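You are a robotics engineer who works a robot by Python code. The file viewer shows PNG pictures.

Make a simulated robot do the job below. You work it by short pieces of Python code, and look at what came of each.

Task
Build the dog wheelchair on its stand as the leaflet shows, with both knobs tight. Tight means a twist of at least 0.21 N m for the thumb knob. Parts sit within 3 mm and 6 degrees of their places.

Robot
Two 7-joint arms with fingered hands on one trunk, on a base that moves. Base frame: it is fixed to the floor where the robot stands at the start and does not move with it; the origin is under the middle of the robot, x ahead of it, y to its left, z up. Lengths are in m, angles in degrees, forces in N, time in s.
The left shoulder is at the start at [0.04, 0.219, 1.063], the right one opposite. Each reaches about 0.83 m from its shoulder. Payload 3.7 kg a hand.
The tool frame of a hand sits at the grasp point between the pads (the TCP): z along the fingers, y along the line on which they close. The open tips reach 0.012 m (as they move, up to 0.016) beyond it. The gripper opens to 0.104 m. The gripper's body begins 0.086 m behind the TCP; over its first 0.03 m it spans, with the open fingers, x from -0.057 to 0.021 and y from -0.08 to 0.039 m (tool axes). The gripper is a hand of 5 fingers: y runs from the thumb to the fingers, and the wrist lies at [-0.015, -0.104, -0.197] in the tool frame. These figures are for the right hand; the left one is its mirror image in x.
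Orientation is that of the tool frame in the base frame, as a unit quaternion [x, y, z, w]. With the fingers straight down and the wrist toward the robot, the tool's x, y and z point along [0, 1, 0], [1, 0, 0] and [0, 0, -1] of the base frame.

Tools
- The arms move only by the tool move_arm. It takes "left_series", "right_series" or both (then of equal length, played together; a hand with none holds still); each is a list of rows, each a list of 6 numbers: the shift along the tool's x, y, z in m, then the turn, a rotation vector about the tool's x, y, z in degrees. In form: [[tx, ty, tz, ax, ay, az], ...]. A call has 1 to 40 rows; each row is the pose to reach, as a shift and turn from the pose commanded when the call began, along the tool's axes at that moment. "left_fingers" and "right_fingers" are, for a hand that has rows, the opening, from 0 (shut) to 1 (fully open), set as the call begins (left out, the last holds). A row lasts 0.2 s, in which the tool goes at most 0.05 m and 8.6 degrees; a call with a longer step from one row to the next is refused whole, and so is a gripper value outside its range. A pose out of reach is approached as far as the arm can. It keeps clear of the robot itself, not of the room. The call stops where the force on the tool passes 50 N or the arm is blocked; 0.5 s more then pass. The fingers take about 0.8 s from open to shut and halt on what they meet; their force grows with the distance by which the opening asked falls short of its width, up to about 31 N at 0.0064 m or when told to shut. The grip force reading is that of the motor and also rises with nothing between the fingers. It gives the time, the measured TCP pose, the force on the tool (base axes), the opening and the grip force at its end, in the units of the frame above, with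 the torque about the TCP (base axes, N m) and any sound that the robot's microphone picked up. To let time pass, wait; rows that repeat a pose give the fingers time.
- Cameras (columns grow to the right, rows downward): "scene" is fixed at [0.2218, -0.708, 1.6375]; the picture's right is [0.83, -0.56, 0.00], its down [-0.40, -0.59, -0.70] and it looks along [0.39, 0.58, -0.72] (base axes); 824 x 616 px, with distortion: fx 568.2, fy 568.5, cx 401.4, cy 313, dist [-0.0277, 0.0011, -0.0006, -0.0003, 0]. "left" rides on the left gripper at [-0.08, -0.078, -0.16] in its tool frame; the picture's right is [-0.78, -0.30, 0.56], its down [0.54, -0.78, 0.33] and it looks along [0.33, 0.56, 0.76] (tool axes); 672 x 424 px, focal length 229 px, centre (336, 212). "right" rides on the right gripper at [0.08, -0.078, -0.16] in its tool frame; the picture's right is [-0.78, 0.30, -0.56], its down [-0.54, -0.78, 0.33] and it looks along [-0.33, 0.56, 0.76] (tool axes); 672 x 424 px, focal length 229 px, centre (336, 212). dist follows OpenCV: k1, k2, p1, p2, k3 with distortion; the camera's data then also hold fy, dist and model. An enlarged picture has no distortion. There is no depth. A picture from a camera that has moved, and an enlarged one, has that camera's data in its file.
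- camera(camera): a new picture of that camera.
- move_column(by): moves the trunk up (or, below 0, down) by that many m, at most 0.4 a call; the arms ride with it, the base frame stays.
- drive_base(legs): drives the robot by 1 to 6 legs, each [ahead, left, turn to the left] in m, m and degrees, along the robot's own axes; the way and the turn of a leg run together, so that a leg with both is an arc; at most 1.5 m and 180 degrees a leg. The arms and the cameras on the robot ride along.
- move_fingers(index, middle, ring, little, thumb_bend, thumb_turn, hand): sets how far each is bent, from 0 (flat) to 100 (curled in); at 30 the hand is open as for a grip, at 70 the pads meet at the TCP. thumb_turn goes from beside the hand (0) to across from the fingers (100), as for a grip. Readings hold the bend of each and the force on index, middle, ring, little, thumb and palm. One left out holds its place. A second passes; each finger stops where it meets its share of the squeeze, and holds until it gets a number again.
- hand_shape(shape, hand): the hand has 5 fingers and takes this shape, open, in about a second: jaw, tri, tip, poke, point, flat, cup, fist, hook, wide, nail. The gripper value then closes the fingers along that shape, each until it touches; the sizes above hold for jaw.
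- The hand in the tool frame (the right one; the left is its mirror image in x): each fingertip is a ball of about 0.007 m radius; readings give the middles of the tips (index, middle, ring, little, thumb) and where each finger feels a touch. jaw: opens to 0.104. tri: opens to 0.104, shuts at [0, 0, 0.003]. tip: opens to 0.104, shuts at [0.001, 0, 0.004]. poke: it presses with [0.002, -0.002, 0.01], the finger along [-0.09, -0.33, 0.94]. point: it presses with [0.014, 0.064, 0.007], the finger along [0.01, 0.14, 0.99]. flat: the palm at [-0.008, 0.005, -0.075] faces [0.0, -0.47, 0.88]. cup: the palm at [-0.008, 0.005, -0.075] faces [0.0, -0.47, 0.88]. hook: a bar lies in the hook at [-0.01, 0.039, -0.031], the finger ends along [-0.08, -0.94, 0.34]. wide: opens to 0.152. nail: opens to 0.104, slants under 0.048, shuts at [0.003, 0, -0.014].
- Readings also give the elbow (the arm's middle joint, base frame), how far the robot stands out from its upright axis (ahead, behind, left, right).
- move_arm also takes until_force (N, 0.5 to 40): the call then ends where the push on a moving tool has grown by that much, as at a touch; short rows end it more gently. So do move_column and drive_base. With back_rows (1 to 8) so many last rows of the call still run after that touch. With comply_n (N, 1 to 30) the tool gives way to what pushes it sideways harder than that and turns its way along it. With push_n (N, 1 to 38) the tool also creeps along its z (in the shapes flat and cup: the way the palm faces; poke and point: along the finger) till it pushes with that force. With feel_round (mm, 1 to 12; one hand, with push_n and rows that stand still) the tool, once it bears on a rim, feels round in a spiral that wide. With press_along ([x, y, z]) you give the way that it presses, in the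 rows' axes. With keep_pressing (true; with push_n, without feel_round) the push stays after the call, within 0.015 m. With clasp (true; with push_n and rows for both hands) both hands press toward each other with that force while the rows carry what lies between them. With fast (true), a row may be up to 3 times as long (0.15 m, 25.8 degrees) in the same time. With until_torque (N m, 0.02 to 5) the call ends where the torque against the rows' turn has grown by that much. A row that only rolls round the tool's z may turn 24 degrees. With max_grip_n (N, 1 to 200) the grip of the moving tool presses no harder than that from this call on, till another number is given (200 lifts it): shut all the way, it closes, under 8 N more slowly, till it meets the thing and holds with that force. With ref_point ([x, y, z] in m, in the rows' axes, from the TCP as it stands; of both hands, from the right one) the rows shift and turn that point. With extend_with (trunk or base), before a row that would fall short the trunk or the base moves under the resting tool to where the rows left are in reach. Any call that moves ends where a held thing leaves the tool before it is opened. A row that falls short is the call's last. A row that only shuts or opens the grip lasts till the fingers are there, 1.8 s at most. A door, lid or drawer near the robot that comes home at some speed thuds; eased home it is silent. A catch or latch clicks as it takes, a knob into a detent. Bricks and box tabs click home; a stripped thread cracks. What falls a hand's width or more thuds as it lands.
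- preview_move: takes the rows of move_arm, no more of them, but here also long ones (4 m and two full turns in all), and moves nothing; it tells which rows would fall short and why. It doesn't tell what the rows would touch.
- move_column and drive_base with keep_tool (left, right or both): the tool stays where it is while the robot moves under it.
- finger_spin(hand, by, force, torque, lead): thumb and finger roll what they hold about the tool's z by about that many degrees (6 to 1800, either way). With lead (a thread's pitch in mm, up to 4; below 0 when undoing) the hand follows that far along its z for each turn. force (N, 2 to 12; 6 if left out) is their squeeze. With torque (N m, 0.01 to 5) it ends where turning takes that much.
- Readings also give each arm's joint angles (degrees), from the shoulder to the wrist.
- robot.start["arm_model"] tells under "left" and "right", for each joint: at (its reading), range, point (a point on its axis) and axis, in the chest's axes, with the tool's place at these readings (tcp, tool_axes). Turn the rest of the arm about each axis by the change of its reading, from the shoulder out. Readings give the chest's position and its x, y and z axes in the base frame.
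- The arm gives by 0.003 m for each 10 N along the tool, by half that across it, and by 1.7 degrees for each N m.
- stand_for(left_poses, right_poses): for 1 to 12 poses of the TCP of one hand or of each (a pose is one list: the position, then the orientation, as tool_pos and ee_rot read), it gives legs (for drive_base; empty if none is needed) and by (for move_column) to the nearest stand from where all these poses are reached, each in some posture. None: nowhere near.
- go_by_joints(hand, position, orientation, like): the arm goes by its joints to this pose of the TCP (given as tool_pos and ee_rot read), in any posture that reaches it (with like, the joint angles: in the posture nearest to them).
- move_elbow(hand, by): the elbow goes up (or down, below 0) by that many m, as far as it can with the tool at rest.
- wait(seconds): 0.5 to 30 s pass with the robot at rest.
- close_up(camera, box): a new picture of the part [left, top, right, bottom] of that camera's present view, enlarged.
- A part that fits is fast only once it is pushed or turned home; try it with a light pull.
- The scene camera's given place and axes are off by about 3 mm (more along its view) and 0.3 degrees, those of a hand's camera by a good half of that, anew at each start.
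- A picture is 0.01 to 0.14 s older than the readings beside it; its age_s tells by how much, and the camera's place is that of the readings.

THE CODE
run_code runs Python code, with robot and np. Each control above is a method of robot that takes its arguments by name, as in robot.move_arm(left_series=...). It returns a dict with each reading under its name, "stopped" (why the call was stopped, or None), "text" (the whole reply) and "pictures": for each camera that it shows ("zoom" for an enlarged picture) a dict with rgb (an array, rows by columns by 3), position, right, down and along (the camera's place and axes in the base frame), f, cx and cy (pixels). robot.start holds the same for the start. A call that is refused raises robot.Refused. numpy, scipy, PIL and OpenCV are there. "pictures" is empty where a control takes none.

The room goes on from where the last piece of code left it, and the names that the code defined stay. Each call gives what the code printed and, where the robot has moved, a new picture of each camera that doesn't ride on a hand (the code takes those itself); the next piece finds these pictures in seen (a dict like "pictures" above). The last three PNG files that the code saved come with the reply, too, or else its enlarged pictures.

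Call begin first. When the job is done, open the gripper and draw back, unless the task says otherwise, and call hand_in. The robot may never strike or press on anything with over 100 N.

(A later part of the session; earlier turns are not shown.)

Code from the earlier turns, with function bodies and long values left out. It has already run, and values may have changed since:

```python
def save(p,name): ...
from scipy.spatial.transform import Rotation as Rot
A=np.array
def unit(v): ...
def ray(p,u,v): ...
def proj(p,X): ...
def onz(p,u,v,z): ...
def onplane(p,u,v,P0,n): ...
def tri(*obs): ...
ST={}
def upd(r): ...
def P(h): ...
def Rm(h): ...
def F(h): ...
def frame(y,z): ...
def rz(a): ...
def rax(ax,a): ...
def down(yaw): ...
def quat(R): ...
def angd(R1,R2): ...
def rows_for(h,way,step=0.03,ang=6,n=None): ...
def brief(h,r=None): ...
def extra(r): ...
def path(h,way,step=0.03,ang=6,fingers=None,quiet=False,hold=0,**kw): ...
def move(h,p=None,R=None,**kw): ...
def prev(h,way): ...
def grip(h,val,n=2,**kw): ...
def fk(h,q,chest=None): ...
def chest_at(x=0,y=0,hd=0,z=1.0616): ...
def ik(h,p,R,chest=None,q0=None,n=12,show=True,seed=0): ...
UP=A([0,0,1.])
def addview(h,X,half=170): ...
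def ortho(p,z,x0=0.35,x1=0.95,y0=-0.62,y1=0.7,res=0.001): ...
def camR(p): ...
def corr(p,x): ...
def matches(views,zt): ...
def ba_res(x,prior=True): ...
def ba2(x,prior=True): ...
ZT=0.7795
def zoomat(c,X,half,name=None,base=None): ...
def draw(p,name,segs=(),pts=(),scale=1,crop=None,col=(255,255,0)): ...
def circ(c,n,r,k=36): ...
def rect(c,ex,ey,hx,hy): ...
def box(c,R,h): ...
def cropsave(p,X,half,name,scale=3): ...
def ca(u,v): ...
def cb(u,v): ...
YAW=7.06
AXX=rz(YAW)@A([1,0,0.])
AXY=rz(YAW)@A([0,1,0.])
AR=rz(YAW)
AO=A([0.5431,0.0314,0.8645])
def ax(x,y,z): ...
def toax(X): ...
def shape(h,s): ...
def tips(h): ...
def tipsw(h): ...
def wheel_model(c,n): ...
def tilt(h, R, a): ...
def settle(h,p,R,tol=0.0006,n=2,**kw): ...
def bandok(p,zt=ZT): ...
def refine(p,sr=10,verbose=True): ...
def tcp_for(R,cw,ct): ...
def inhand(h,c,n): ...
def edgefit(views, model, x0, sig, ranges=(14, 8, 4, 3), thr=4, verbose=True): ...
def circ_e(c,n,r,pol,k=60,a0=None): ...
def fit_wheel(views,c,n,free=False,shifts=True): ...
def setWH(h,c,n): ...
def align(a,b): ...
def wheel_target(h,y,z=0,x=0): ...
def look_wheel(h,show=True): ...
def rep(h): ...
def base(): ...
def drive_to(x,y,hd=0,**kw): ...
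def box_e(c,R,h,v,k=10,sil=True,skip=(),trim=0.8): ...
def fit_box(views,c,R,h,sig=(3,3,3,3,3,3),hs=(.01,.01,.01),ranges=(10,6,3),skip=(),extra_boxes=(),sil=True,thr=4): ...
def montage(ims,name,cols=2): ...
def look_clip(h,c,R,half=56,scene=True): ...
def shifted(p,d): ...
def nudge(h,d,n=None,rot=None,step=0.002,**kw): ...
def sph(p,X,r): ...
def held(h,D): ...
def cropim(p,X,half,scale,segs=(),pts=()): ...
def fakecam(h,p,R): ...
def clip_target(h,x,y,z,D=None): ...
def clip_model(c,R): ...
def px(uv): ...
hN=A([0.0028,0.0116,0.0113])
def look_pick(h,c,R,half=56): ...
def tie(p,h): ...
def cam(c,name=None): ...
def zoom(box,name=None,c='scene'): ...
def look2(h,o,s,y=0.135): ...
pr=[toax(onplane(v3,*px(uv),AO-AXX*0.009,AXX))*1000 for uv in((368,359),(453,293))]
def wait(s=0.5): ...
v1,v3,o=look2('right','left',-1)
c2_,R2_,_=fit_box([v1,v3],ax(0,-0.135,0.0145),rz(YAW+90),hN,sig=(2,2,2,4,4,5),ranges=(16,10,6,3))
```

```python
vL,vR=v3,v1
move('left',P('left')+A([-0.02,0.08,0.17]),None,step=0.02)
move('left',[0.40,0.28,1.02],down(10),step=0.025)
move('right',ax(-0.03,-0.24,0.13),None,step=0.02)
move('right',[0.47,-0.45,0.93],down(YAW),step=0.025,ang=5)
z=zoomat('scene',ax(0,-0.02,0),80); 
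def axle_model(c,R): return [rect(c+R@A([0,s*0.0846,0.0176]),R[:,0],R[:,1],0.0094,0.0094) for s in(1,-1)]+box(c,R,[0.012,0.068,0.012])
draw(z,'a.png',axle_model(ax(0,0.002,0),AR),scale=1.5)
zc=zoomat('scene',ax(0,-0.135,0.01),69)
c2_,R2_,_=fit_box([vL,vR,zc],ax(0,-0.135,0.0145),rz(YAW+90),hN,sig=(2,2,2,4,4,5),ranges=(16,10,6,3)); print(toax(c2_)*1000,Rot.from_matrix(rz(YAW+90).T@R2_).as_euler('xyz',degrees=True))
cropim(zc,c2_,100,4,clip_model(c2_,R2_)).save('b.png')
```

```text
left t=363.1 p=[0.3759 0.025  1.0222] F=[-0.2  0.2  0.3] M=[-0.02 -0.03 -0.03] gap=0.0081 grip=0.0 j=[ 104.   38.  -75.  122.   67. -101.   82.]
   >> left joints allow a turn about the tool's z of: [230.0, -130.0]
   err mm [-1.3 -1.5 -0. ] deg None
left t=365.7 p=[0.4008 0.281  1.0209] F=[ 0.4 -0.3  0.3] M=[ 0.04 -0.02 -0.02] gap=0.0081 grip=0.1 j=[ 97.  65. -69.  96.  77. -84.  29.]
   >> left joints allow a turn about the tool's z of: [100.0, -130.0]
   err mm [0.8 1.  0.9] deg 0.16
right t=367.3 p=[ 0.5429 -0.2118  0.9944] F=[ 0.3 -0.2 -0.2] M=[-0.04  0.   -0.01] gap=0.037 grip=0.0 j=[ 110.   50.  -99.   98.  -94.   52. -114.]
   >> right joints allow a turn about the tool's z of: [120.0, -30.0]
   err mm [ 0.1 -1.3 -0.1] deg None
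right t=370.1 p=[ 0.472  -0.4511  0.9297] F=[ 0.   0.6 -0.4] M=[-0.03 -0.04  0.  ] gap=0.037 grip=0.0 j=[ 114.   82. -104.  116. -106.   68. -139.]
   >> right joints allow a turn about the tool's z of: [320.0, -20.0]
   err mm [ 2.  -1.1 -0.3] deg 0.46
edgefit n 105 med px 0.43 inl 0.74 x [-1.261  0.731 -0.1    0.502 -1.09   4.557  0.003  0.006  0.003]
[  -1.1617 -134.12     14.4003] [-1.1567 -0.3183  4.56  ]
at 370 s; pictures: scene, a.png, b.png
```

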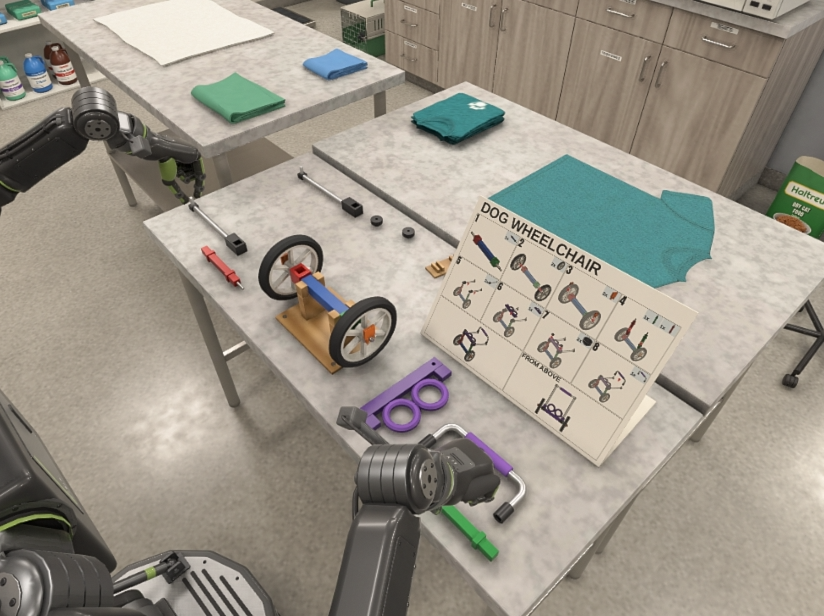

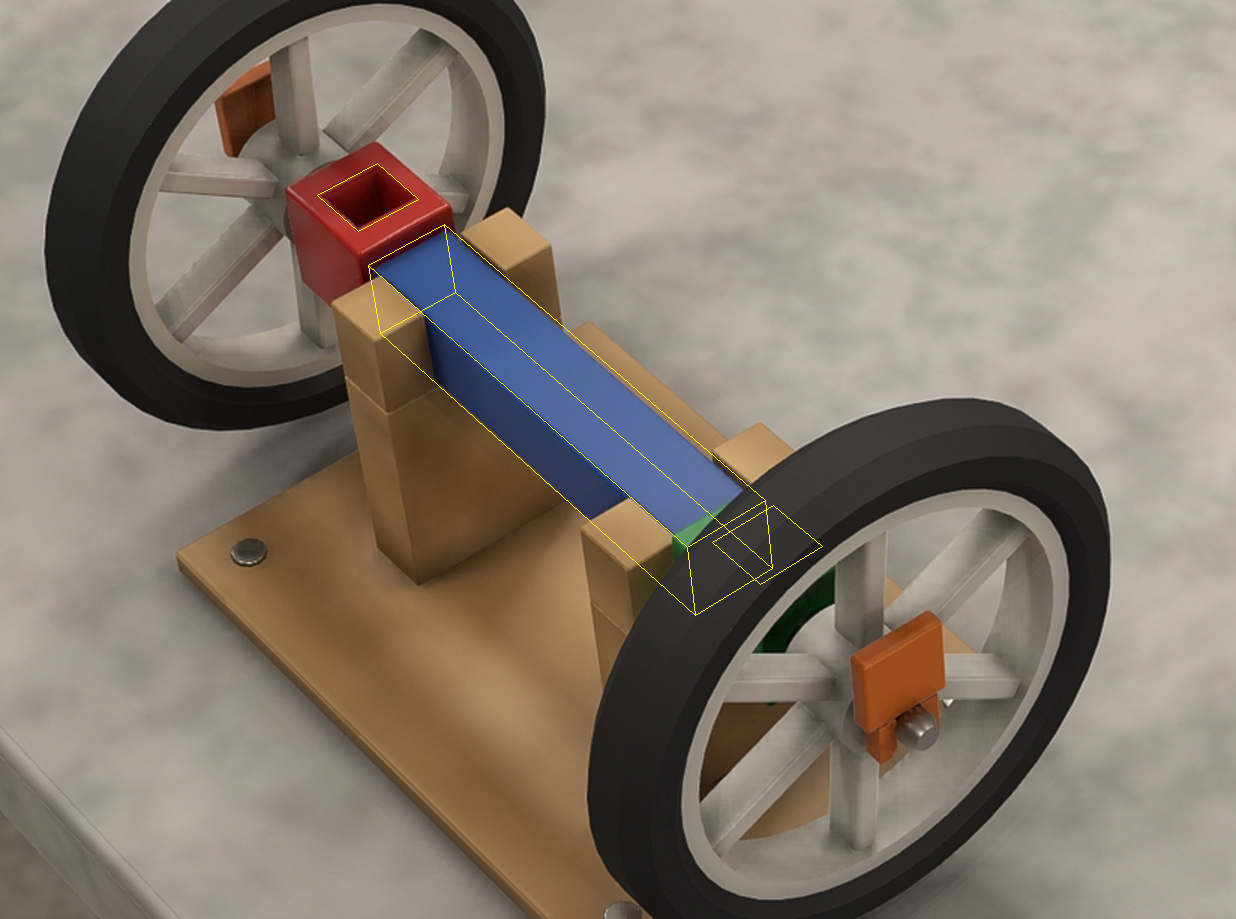

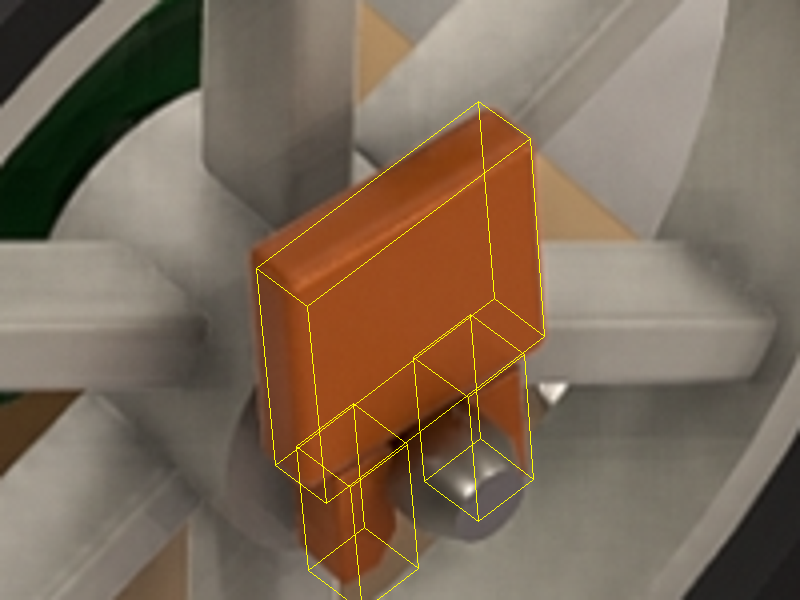

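```python
def fit_rigid(views,c,R,edges,sig=(3,3,3,3,3,3),vs=0.8,ranges=(16,10,6,3),thr=4,verbose=True):
    # edges(c,R,view)-> edge list at the start pose; moved rigidly; each hand view may shift by vs mm
    c=A(c,float); E=[edges(c,R,v) for v in views]; n=len(views)
    def model(x,k):
        dR=Rot.from_rotvec(np.radians(x[3:6])).as_matrix(); t=(x[:3]+x[6+3*k:9+3*k])*1e-3
        return [(c+t+(p-c)@dR.T,o@dR.T,tt@dR.T,pol) for p,o,tt,pol in E[k]]
    s=list(sig)+sum([[0.3 if v.get('cam')=='scene' else vs]*3 for v in views],[])
    if n==1: s[6:]=[0.01]*3
    x=edgefit(views,model,np.zeros(6+3*n),A(s,float),ranges=ranges,thr=thr,verbose=verbose)
    return c+x[:3]*1e-3,Rot.from_rotvec(np.radians(x[3:6])).as_matrix()@R,x[6:].reshape(n,3)*1e-3
def boxes_edges(bl,k=10,sil=True):
    def f(c,R,v): return sum([box_e(c+R@A(o,float),R,A(h,float),v,k=k,sil=sil,skip=sk) for o,h,sk in bl],[])
    return f
def boxes_model(bl,c,R): return sum([box(c+R@A(o,float),R,A(h,float)) for o,h,sk in bl],[])
def eul(R,R0=None): return Rot.from_matrix((AR if R0 is None else R0).T@R).as_euler('xyz',degrees=True).round(2)
CLIPB=[((0,0,0),(0.0027,0.0117,0.0115),())]
cq,Rq,sh=fit_rigid([vL,vR,zc],ax(0,-0.135,0.0135),rz(YAW+90),boxes_edges(CLIPB),vs=1.5,ranges=(12,8,5,3)); print(toax(cq)*1000,eul(Rq,rz(YAW+90)))
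montage([cropim(v,cq,hf,300/hf,boxes_model(CLIPB,cq+s,Rq)) for v,s,hf in zip([vL,vR,zc],sh,(130,150,75))],'a.png')
```

```text
edgefit n 170 med px 0.34 inl 0.8 x [-0.672  2.301 -0.48  -0.167  0.321 -1.859  0.002 -2.667  1.168  1.832 -1.003  0.91  -0.08   0.17  -0.088]
[  -0.384  -132.6342   13.0201] [ 0.34  0.13 -1.86]
at 370 s; pictures: a.png
```

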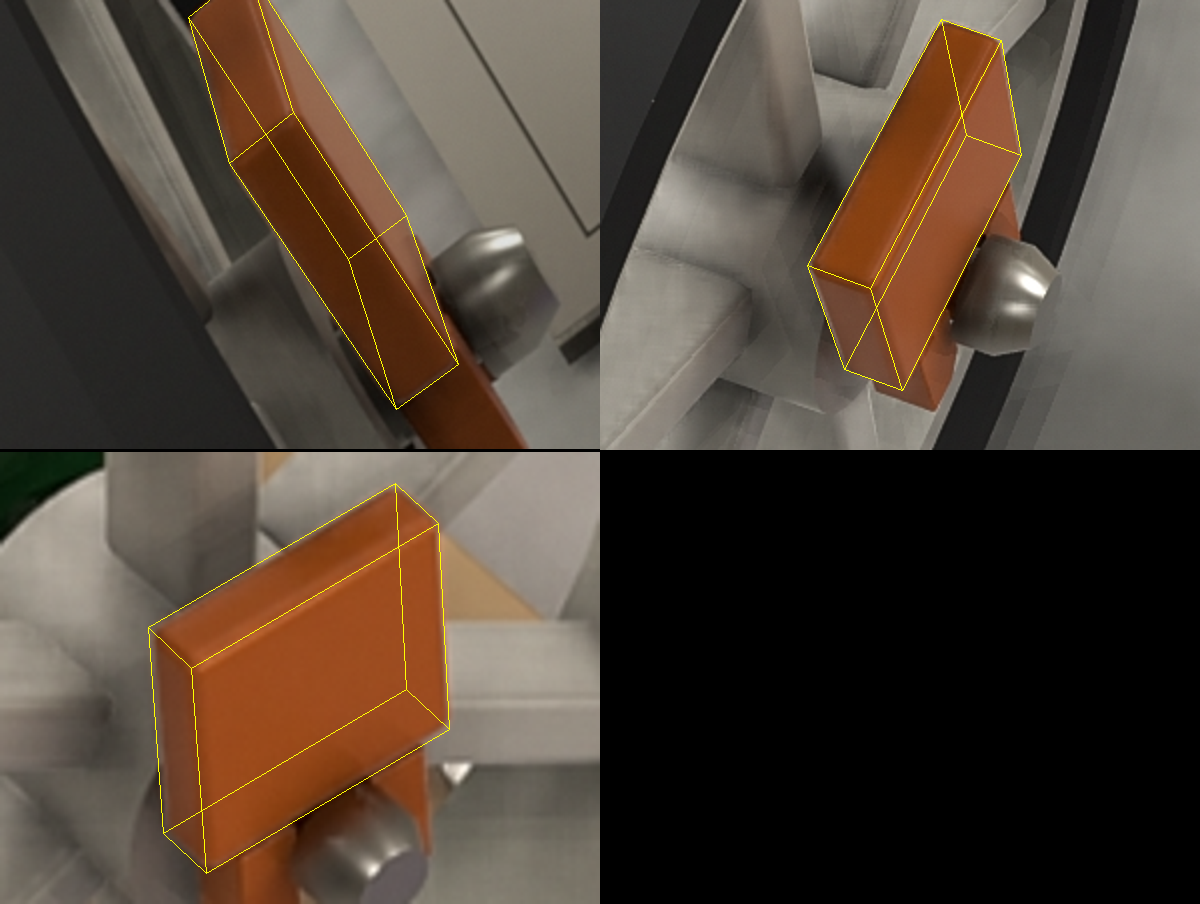

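```python
move('right',[0.44,-0.53,0.90],down(YAW),step=0.025); wait()
p=cam('right'); gp=A([0.508,-0.42,0.79])
g1=zoomat('right',gp,135,'a.png',base=p)
move('right',[0.33,-0.58,0.92],down(YAW),step=0.025); wait()
g2=zoomat('right',gp,100,'b.png'); g3=zoomat('scene',gp,69,'c.png')
```

```text
right t=371.8 p=[ 0.4408 -0.5316  0.8996] F=[ 0.3  0.3 -0.1] M=[-0.01  0.    0.02] gap=0.037 grip=0.1 j=[ 111.   96. -102.  116. -104.   65. -154.]
   >> right joints allow a turn about the tool's z of: [330.0, -10.0]
   err mm [ 0.8 -1.6 -0.4] deg 0.11
right t=373.9 p=[ 0.3326 -0.5804  0.919 ] F=[ 0.2 -0.4  0.5] M=[ 0.01 -0.01  0.03] gap=0.0366 grip=0.0 j=[ 120.  118.  -96.  127.  -97.   78. -168.]
   >> right joints allow a turn about the tool's z of: [70.0, 0.0]
   err mm [ 2.6 -0.4 -1. ] deg 0.42
at 374 s; pictures: scene, a.png, b.png, c.png
```

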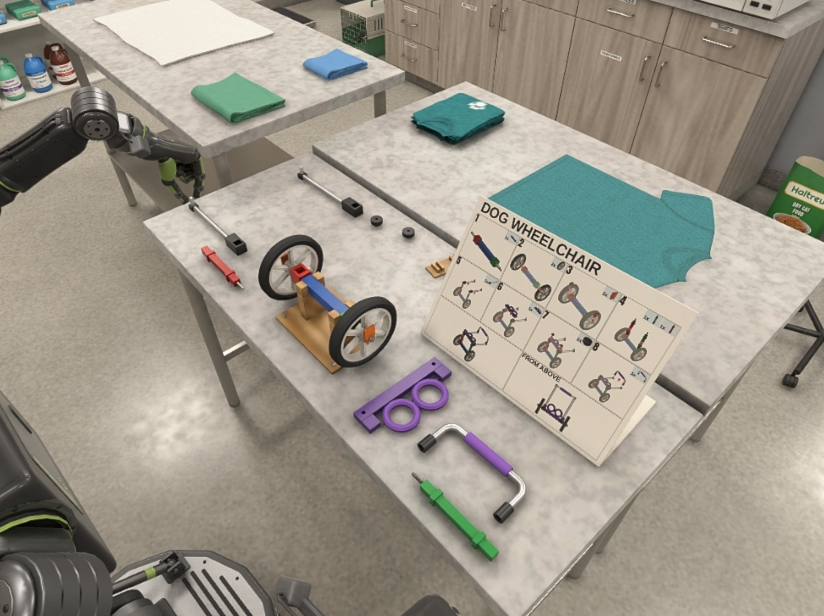

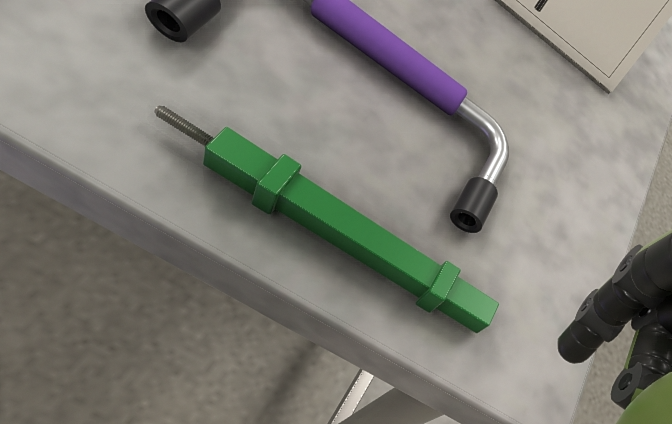

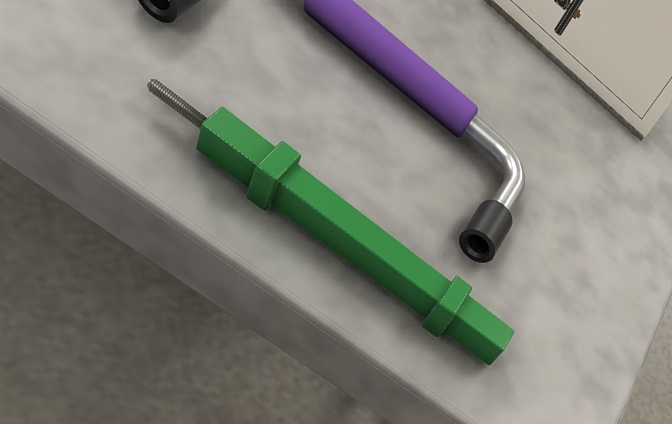

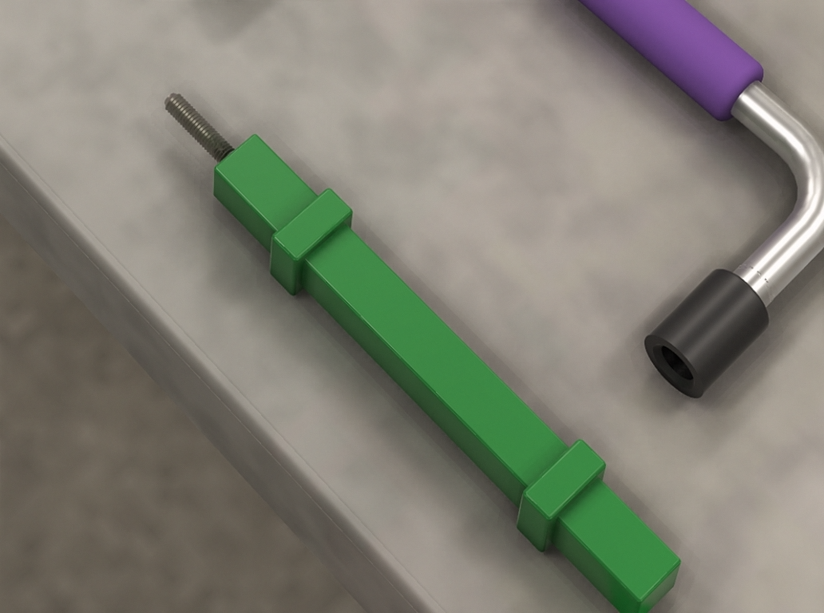

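```python
pts={'top_near':((204,146),(201,123),(214,166)),'top_far':((228,127),(223,106),(256,134)),'bot_far':((499,304),(514,332),(681,561)),'bot_near':((489,324),(501,351),(641,597)),
'c1_far_a':((287,154),(283,141),(331,188)),'c1_far_b':((301,165),(301,155),(353,211)),'c2_far_a':((449,260),(458,276),(582,439)),'c2_far_b':((460,268),(472,286),(606,463)),'tip':((156,109),(150,83),(170,98))}
T={}
for k,(a,b,c) in pts.items():
    T[k],e=tri((g1,*a),(g2,*b),(g3,*c)); print(k,T[k],e.round(1))
d=unit(T['top_far']-T['bot_far']); print(np.degrees(np.arctan2(d[1],d[0])),[(k,round((v-T['bot_far'])@d*1000,1)) for k,v in T.items()],np.linalg.norm(T['top_far']-T['top_near']))
```

```text
top_near [ 0.4856 -0.3634  0.8007] [0.9 1.2 1. ]
top_far [ 0.5    -0.3628  0.8019] [0.9 1.  1. ]
bot_far [ 0.5188 -0.5146  0.8009] [0.9 1.1 0.6]
bot_near [ 0.5052 -0.5157  0.7999] [1.2 1.3 0.8]
c1_far_a [ 0.5064 -0.388   0.8045] [1.3 1.1 1.1]
c1_far_b [ 0.5072 -0.3962  0.8041] [0.9 1.1 0.8]
c2_far_a [ 0.5172 -0.4783  0.8052] [1.3 1.1 0.7]
c2_far_b [ 0.5185 -0.4858  0.8045] [1.1 0.9 0.6]
tip [ 0.4897 -0.3369  0.7932] [0.7 1.2 1. ]
97.08376218960547 [('top_near', np.float64(154.1)), ('top_far', np.float64(152.9)), ('bot_far', np.float64(0.0)), ('bot_near', np.float64(0.6)), ('c1_far_a', np.float64(127.2)), ('c1_far_b', np.float64(119.0)), ('c2_far_a', np.float64(36.3)), ('c2_far_b', np.float64(28.6)), ('tip', np.float64(179.8))] 0.0144667079288069
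at 374 s; pictures: none, as the robot has not moved
```

```python
def postB(w=0.008,h=0.008,cw=0.012,ch=0.012,L=0.153):
    return [((0,0,0.01425),(w,h,0.01425),((2,1),)),((0,0,0.0325),(cw,ch,0.004),()),((0,0,0.0778),(w,h,0.041),((2,1),(2,-1))),((0,0,0.123),(cw,ch,0.004),()),((0,0,(0.127+L)/2),(w,h,(L-0.127)/2),((2,-1),))]
zc_=unit([d[0],d[1],0]); Rp=np.column_stack([np.cross(UP,zc_),UP,zc_]); cp=(T['bot_far']+T['bot_near'])/2; cp[2]=ZT+0.012
cp,Rp,sh=fit_rigid([g1,g2,g3],cp,Rp,boxes_edges(postB(),k=14),ranges=(8,5,3)); print(cp,Rp[:,2],sh*1000)
def dims_model(x,k):
    v=[g1,g2,g3][k]; bl=postB(*(A([8,8,12,12,153])+x[:5])*1e-3)
    return boxes_edges(bl,k=14)(cp+sh[k]+x[5:8]*1e-3,Rp,v)
x=edgefit([g1,g2,g3],dims_model,np.zeros(8),A([2.]*8),ranges=(5,3,2)); print(A([8,8,12,12,153])+x[:5])
POST=postB(*(A([8,8,12,12,153])+x[:5])*1e-3); cp=cp+x[5:8]*1e-3
montage([draw(v,None,boxes_model(POST,cp+s,Rp)) for v,s in zip([g1,g3],sh[[0,2]])],'a.png')
Rup1=tilt('right',frame(-AXY,AXX),15); Rup2=tilt('right',frame(AXX,AXY),15); print(Rup1,Rup2)
for R in(Rup1,Rup2):
  for b in [(-0.1,-0.17,7),(-0.1,0.0,7),(-0.05,-0.1,-15)]:
    print(b); ik('right',ax(0,-0.083,0.10),R,chest_at(*b,1.055),n=4)
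```

```text
edgefit n 669 med px 0.5 inl 0.69 x [-0.583  0.008  2.413  1.83  -9.005  0.208  0.895 -0.028 -0.17  -0.044 -1.209 -1.171 -0.126  0.174  0.213]
[ 0.5114 -0.5152  0.7939] [-0.1279  0.9917  0.012 ] [[ 0.8953 -0.0282 -0.1703]
 [-0.0435 -1.2087 -1.1713]
 [-0.1256  0.174   0.2128]]
edgefit n 611 med px 0.31 inl 0.9 x [ 0.168 -0.514 -0.507 -2.1   -0.339 -0.358  0.161  0.625]
[  8.1683   7.486   11.4933   9.8999 152.661 ]
[[ 0.2569  0.1229  0.9586]
 [ 0.0318 -0.9924  0.1187]
 [ 0.9659  0.     -0.2588]] [[-0.0318  0.9924 -0.1187]
 [ 0.2569  0.1229  0.9586]
 [ 0.9659  0.     -0.2588]]
(-0.1, -0.17, 7)
  q [  98.  -19. -118.   52. -139.   98.   12.] margin 4 elbow [ 0.24 -0.23  1.09] wrist [0.35 0.03 1.  ]
  q [ 61. -23. -49.  52. 135.  96. -26.] margin 0 elbow [ 0.21 -0.22  0.93] wrist [0.35 0.03 1.  ]
  q [  96.  -18. -115.   52.   37.  -99. -170.] margin 2 elbow [ 0.25 -0.23  1.08] wrist [0.35 0.03 1.  ]
(-0.1, 0.0, 7)
  q [ 111.    8. -129.   91. -136.   96.   28.] margin 18 elbow [ 0.27 -0.21  1.16] wrist [0.35 0.03 1.  ]
  q [ 41.  -7. -30.  91. 126.  88. -50.] margin 16 elbow [ 0.18 -0.14  0.83] wrist [0.35 0.03 1.  ]
(-0.05, -0.1, -15)
  no IK
(-0.1, -0.17, 7)
  q [ 100.   22. -121.   69. -122.  -14.  -50.] margin 26 elbow [ 0.27 -0.45  1.1 ] wrist [ 0.47 -0.26  1.  ]
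  q [  99.   22. -119.   69.   53.   13.  133.] margin 28 elbow [ 0.27 -0.45  1.09] wrist [ 0.47 -0.26  1.  ]
  q [  60.   15.  -41.   69. -101.   38. -131.] margin 38 elbow [ 0.25 -0.42  0.91] wrist [ 0.47 -0.26  1.  ]
(-0.1, 0.0, 7)
  q [ 106.   41. -130.   74. -140.  -29.  -37.] margin 17 elbow [ 0.23 -0.38  1.11] wrist [ 0.47 -0.26  1.  ]
  q [ 107.   40. -132.   74.   43.   30.  142.] margin 15 elbow [ 0.23 -0.38  1.12] wrist [ 0.47 -0.26  1.  ]
  q [  48.   17.   -4.   74. -104.   67. -148.] margin 24 elbow [ 0.21 -0.28  0.87] wrist [ 0.47 -0.26  1.  ]
  q [107. -15. 132.  74. -44. -90. -39.] margin 8 elbow [ 0.26 -0.11  1.13] wrist [ 0.47 -0.26  1.  ]
(-0.05, -0.1, -15)
  q [  72.    4.  -66.   59.  -67.   32. -150.] margin 22 elbow [ 0.22 -0.41  0.96] wrist [ 0.47 -0.26  1.  ]
  q [  99.    3. -120.   59.   39.   24.  148.] margin 24 elbow [ 0.24 -0.4   1.09] wrist [ 0.47 -0.26  1.  ]
  q [  60.   -5.  -38.   59.  -97.   48. -146.] margin 18 elbow [ 0.21 -0.36  0.91] wrist [ 0.47 -0.26  1.  ]
at 374 s; pictures: a.png
```

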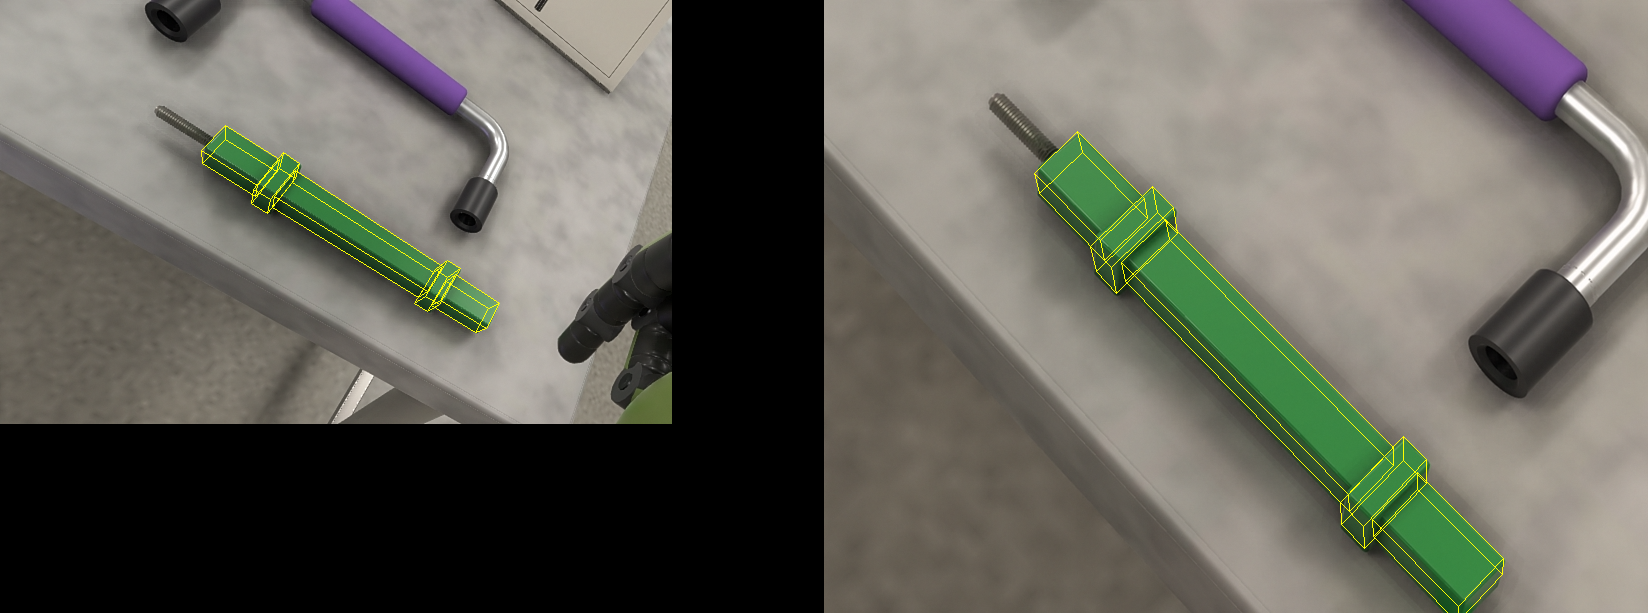

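```python
POST=postB(0.0078,0.0078,0.0108,0.0108,0.153)
cp0=A([0.5114,-0.5152,ZT+0.011]); Rp=np.column_stack([np.cross(UP,zc_),UP,zc_])
cp,Rp,sh=fit_rigid([g1,g2,g3],cp0,Rp,boxes_edges(POST,k=14),sig=(3,3,3,.02,.02,2),ranges=(10,6,3)); print(cp,Rp[:,2],sh*1000)
montage([draw(v,None,boxes_model(POST,cp+s,Rp)) for v,s in zip([g1,g3],sh[[0,2]])],'b.png')
shape('right','tri'); grip('right',0.36,n=1)
pyaw=np.degrees(np.arctan2(Rp[1,2],Rp[0,2]))-90
Rg=tilt('right',down(pyaw),20); ct=cp+Rp[:,2]*0.141; ct[2]=ZT+0.012; pg=ct-Rg@A([0,0,0.0035])
path('right',[([0.42,-0.45,0.92],None),(pg+UP*0.08,Rg)],step=0.02)
move('right',pg+UP*0.03,Rg,step=0.01); wait()
def look_post(h,cp,Rp,half=150,sig=(2,2,.2,.02,.02,1),name='a.png'):
    v=zoomat(h,cp+Rp[:,2]*0.105,half); c,R,_=fit_rigid([v],cp,Rp,boxes_edges(POST,k=14),sig=sig,ranges=(10,6,3))
    tw=tipsw(h)[[0,1,4]]; print('shift',((c-cp)*1000).round(1),'tips in post frame',((tw-c)@R*1000).round(1).tolist())
    draw(v,name,boxes_model(POST,c,R),pts=tw,scale=1.6); return c,R
c,R=look_post('right',cp,Rp)
```

```text
edgefit n 805 med px 0.69 inl 0.58 x [-1.028 -0.351  4.847  0.004 -0.017 -0.017  1.841  0.458 -0.627  0.163 -0.805 -1.579 -0.292  0.045  0.359]
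[ 0.5104 -0.5156  0.7953] [-0.123   0.9924  0.    ] [[ 1.8413  0.4584 -0.6267]
 [ 0.1627 -0.805  -1.5786]
 [-0.2921  0.0452  0.3586]]
tri 0.0933 [[0.0077, 0.0576, 0.0036], [-0.0088, 0.0545, 0.0038], [-0.024, -0.0075, -0.0546], [-0.0355, -0.0078, -0.0621], [-0.0014, -0.0584, 0.0011]]
right t=377.1 p=[ 0.3325 -0.5807  0.9194] F=[-1.6 -0.3  0.2] M=[ 0.02  0.   -0.01] gap=0.0361 grip=0.0 j=[ 120.  118.  -96.  127.  -97.   79. -168.]
   >> right joints allow a turn about the tool's z of: [70.0, 0.0]
right t=380.5 p=[ 0.4924 -0.3751  0.876 ] F=[-0.4  0.4  1.3] M=[0.01 0.   0.  ] gap=0.037 grip=0.1 j=[ 110.   57. -113.  117. -126.   79. -118.]
   >> right joints allow a turn about the tool's z of: [310.0, -40.0]
right t=382.2 p=[ 0.4899 -0.3716  0.8242] F=[ 0.8 -0.1 -1. ] M=[-0.01  0.01  0.02] gap=0.037 grip=0.0 j=[ 103.   56. -115.  116. -132.   76. -113.]
   >> right joints allow a turn about the tool's z of: [300.0, -40.0]
   err mm [-3.   2.8 -0.6] deg 0.52
edgefit n 124 med px 0.62 inl 0.74 x [-0.051  5.888 -0.309  0.001  0.     0.664 -0.     0.    -0.001]
shift [-0.1  5.9 -0.3] tips in post frame [[-23.7, 21.5, 147.4], [-23.8, 28.1, 130.4], [28.9, 25.9, 140.1]]
at 383 s; pictures: scene, b.png, a.png
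```

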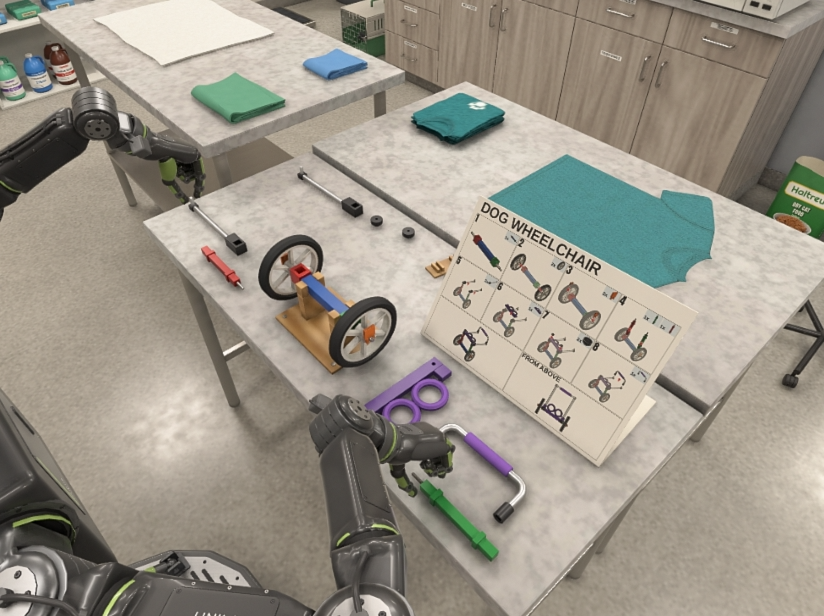

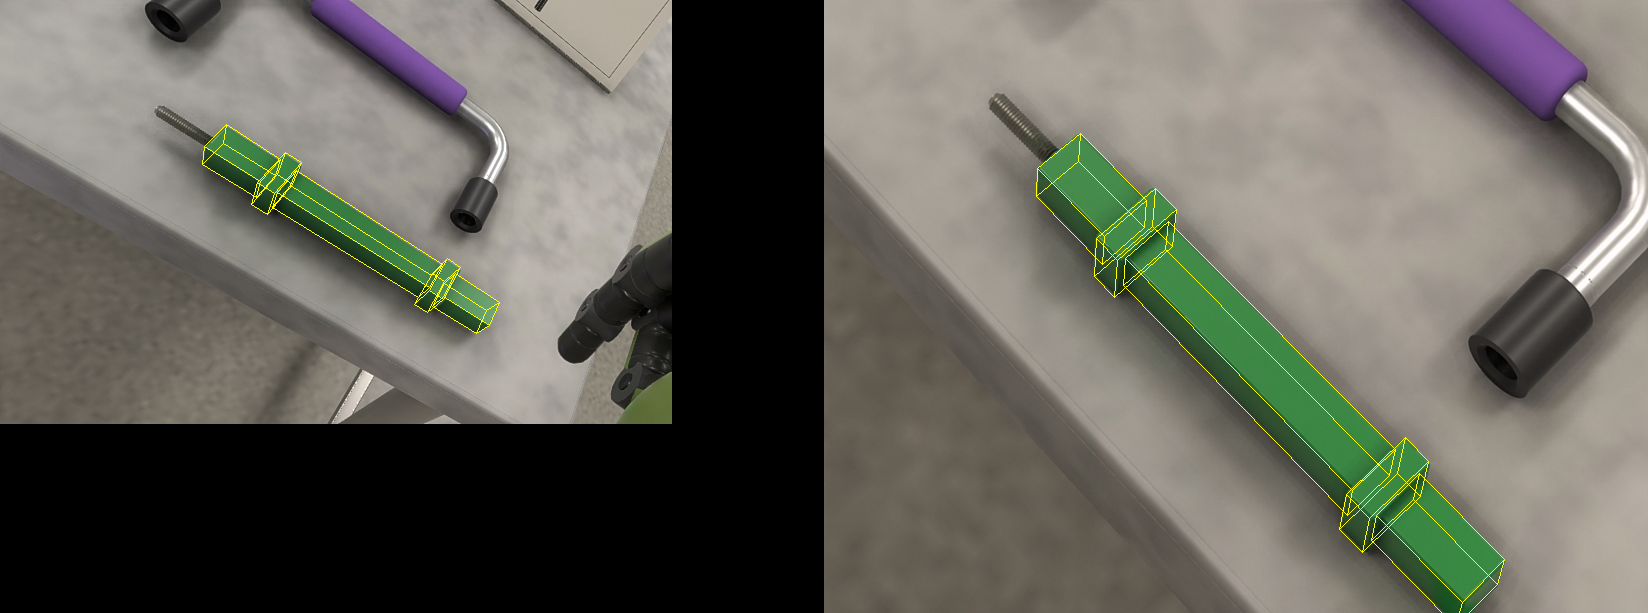

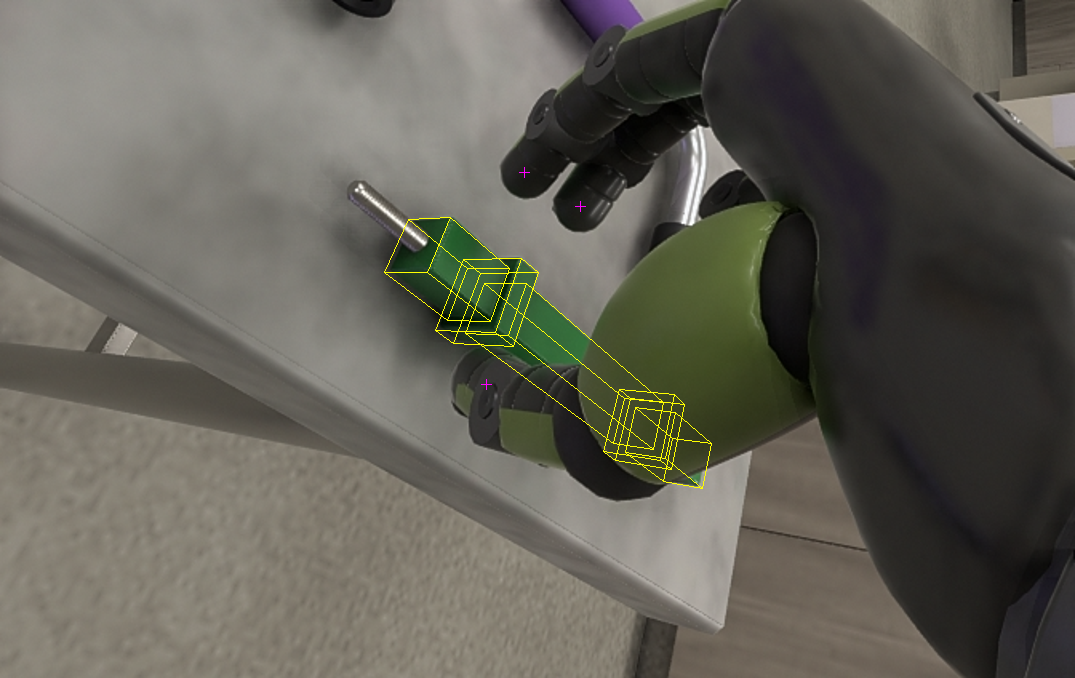

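```python
g4=zoomat('right',cp+Rp[:,2]*0.135,60)
Rp=np.column_stack([np.cross(UP,zc_),UP,zc_])
cq,Rq,sh=fit_rigid([g1,g2,g4],A([0.5114,-0.513,ZT+0.013]),Rp,boxes_edges(POST,k=14),sig=(3,3,3,1,3,2),ranges=(14,10,6,3),vs=0.6); print(cq,Rq,sh*1000)
montage([draw(v,None,boxes_model(POST,cq+s,Rq)) for v,s in zip([g1,g2,g4],sh)]+[draw(g4,None)],'a.png')
print(tri((g1,156,109),(g2,150,83)))
```

```text
edgefit n 627 med px 0.41 inl 0.71 x [-0.708 -1.637  1.972  0.343 -5.685 -0.208  0.75  -0.454  0.974 -0.458 -1.641 -0.101 -0.321  2.029 -0.794]
[ 0.5107 -0.5146  0.7945] [[-0.9879 -0.0991 -0.1194]
 [-0.1194 -0.0058  0.9928]
 [-0.099   0.9951 -0.0061]] [[ 0.7502 -0.4541  0.9739]
 [-0.4579 -1.6405 -0.1012]
 [-0.3206  2.0291 -0.7938]]
(array([ 0.4926, -0.3353,  0.7892]), array([0.6681, 0.6681]))
at 383 s; pictures: a.png
```

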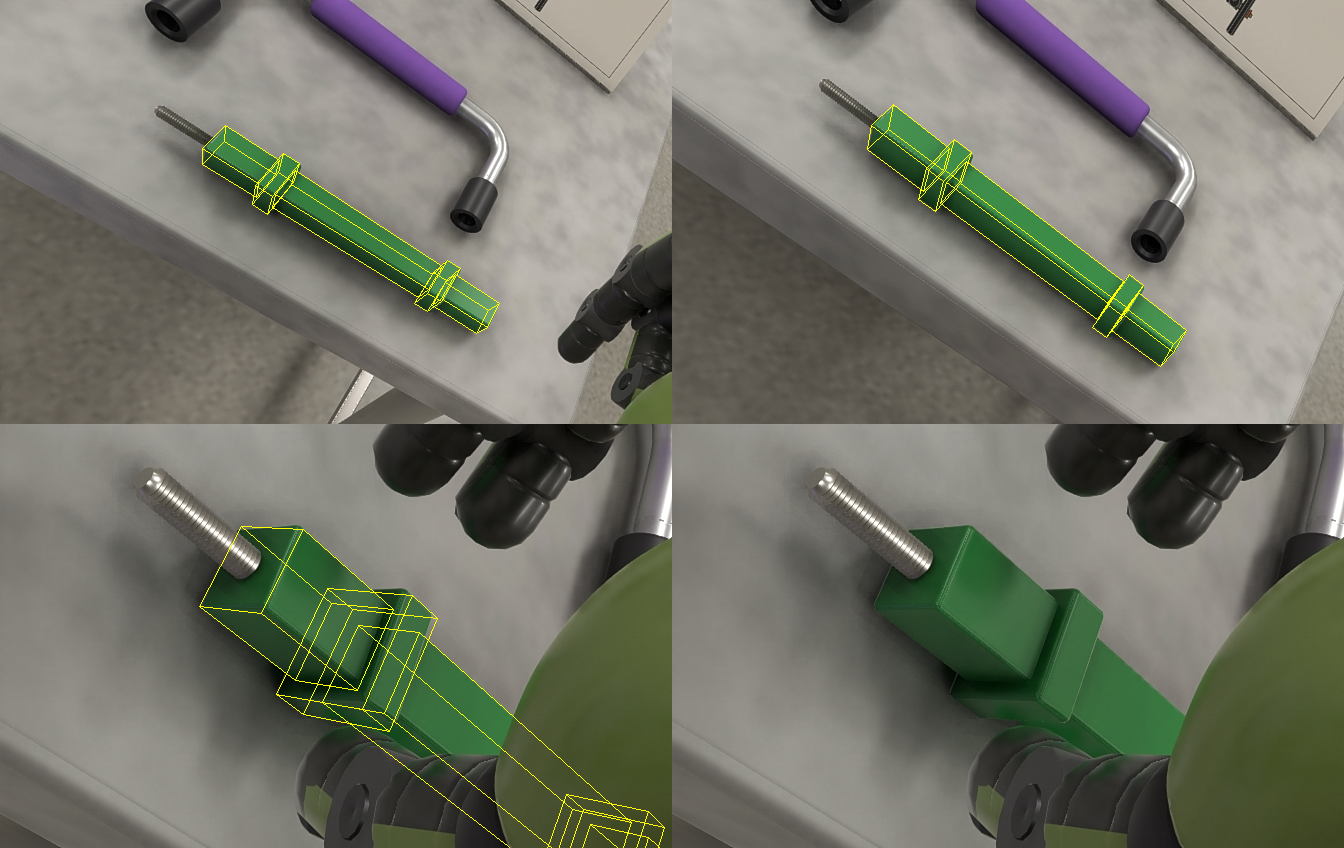

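```python
def chroma(v):
    q=dict(v); f=v['rgb'].astype(np.float32)+4; q['rgb']=np.clip(f/f.sum(2,keepdims=True)*400,0,255).astype(np.uint8); return q
cq,Rq,sh=fit_rigid([chroma(v) for v in(g1,g2,g4)],A([0.5114,-0.513,ZT+0.013]),Rp,boxes_edges(POST,k=14),sig=(3,3,3,1,3,2),ranges=(14,10,6,3),vs=0.6,thr=2); print(cq,Rq,sh*1000)
vs_=[chroma(v) for v in(g1,g2,g4)]
def dims_model(x,k):
    bl=postB(*(A([8,8,11,11,153])+x[:5])*1e-3)
    return boxes_edges(bl,k=14)(cq+sh[k]+x[5:8]*1e-3,Rp,vs_[k])
x=edgefit(vs_,dims_model,np.zeros(8),A([2.]*8),ranges=(5,3,2),thr=2); print(A([8,8,11,11,153])+x[:5])
montage([draw(v,None,boxes_model(POST,cq+s,Rq)) for v,s in zip([g1,g2,g4],sh)]+[draw(chroma(g4),None)],'a.png')
```

```text
edgefit n 646 med px 0.43 inl 0.72 x [ 0.998 -1.479 -0.548  1.474 -6.217  0.341  0.658 -0.793  0.763  0.219 -1.563 -0.393 -0.837  2.297 -0.392]
[ 0.5124 -0.5145  0.792 ] [[-0.9856 -0.1082 -0.1299]
 [-0.1278 -0.026   0.9915]
 [-0.1107  0.9938  0.0118]] [[ 0.6576 -0.7929  0.763 ]
 [ 0.2189 -1.5633 -0.3933]
 [-0.8366  2.2971 -0.3917]]
edgefit n 619 med px 0.25 inl 0.94 x [-0.489 -0.553 -0.553 -0.766  0.241 -0.606 -0.093  1.237]
[  7.5106   7.4466  10.4474  10.2341 153.2408]
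at 383 s; pictures: a.png
```

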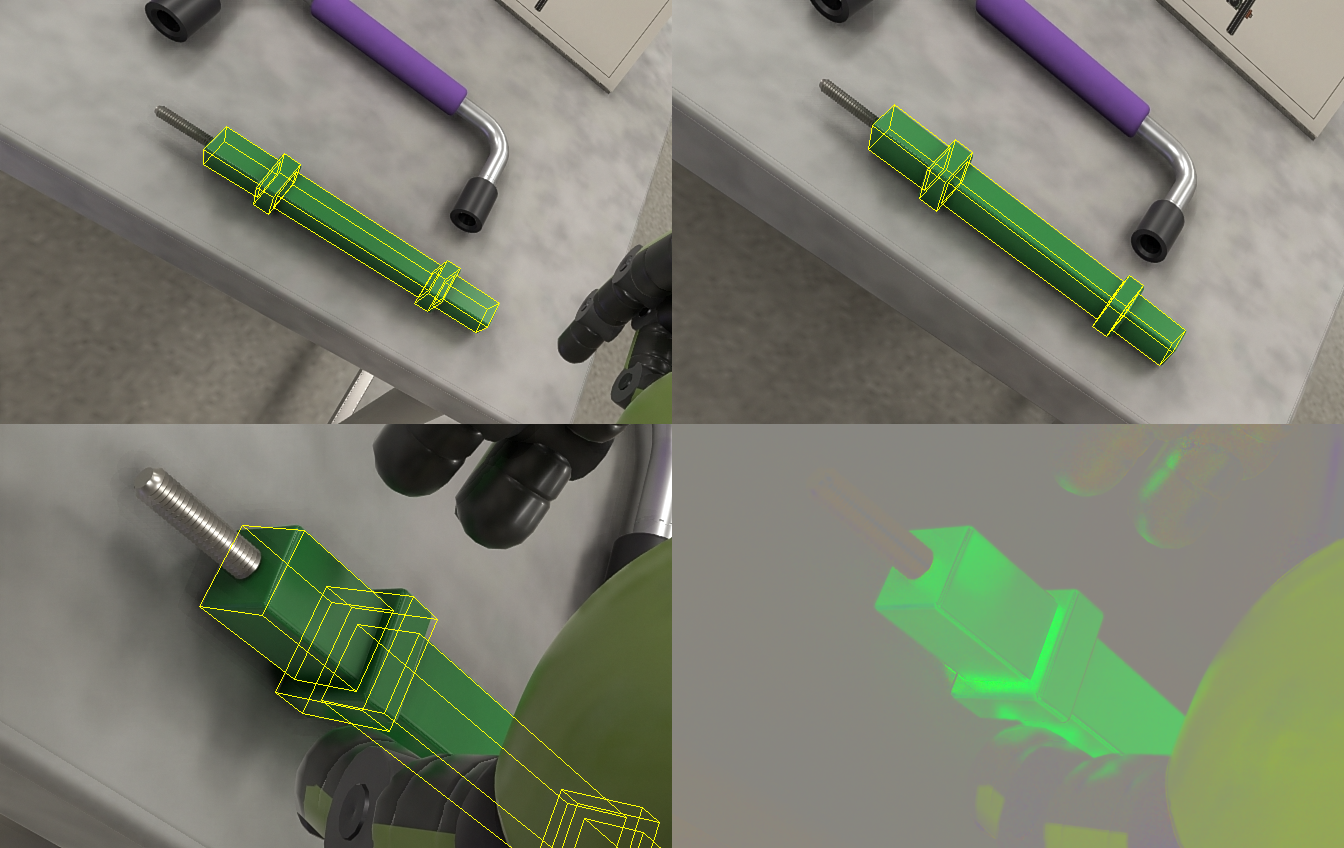

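```python
POST=postB(0.00748,0.00748,0.01035,0.01035,0.1532)
cq,Rq,sh=fit_rigid(vs_,A([0.5118,-0.5146,0.7925]),Rp,boxes_edges(POST,k=14),sig=(3,3,3,.3,1,2),ranges=(10,6,3),vs=0.8,thr=2); print(cq,Rq[:,2],Rq[:,1],sh*1000)
cp=cq+sh[2]; Rp=Rq
tw=tipsw('right')[[0,1,4]]; loc=(tw-cp)@Rp; print((loc*1000).round(1))
mid=((loc[0]+loc[1])/2+loc[2])/2; dl=Rp@(A([0,0.001,0.141])-mid); print(dl)
nudge('right',A([dl[0],dl[1],0])); nudge('right',A([0,0,dl[2]]),step=0.003,until_force=3); wait()
def look_post(h,cp,Rp,half=70,sig=(2,2,.5,.3,.3,1),name='a.png',s=0.135):
    v=zoomat(h,cp+Rp[:,2]*s,half); c,R,_=fit_rigid([chroma(v)],cp,Rp,boxes_edges(POST,k=14),sig=sig,ranges=(14,10,6,3),thr=2)
    tw=tipsw(h)[[0,1,4]]; print('shift',((c-cp)*1000).round(1),'tips in post frame',((tw-c)@R*1000).round(1).tolist())
    draw(v,name,boxes_model(POST,c,R),pts=tw,scale=1.6); return c,R
c,R=look_post('right',cp,Rp)
```

```text
edgefit n 651 med px 0.25 inl 0.86 x [ 0.006  0.057  0.711 -0.027  0.398  0.062  0.772 -0.7    0.632 -0.041 -1.65  -0.205 -0.73   2.354 -0.377]
[ 0.5118 -0.5145  0.7932] [-0.1244  0.9922  0.0004] [0.0069 0.0005 1.    ] [[ 0.772  -0.6998  0.6321]
 [-0.0411 -1.6501 -0.205 ]
 [-0.7305  2.3539 -0.3766]]
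[[-21.6  23.8 150.3]
 [-21.8  30.4 133.2]
 [ 31.   27.8 142.4]]
[ 0.0046 -0.0005 -0.0265]
right p=[ 0.4946 -0.3726  0.8245] Fax=[ 0.1 -0.2 -0.4] Max=[-0.01 -0.03 -0.01] gap=0.037 ff=[0.0, 0.0, 0.0, 0.0, 0.0, 0.0] 
right p=[ 0.4963 -0.3725  0.7987] Fax=[0.8 1.1 0.2] Max=[-0.03  0.    0.05] gap=0.037 ff=[0.0, 0.0, 0.1, 0.0, 0.1, 0.1] 
edgefit n 112 med px 0.29 inl 0.79 x [ 1.426  0.448  0.503  0.163 -0.009  0.036  0.     0.     0.   ]
shift [1.4 0.4 0.5] tips in post frame [[-26.8, -2.2, 148.1], [-27.0, 4.4, 131.1], [25.8, 1.9, 140.3]]
at 386 s; pictures: scene, a.png
```

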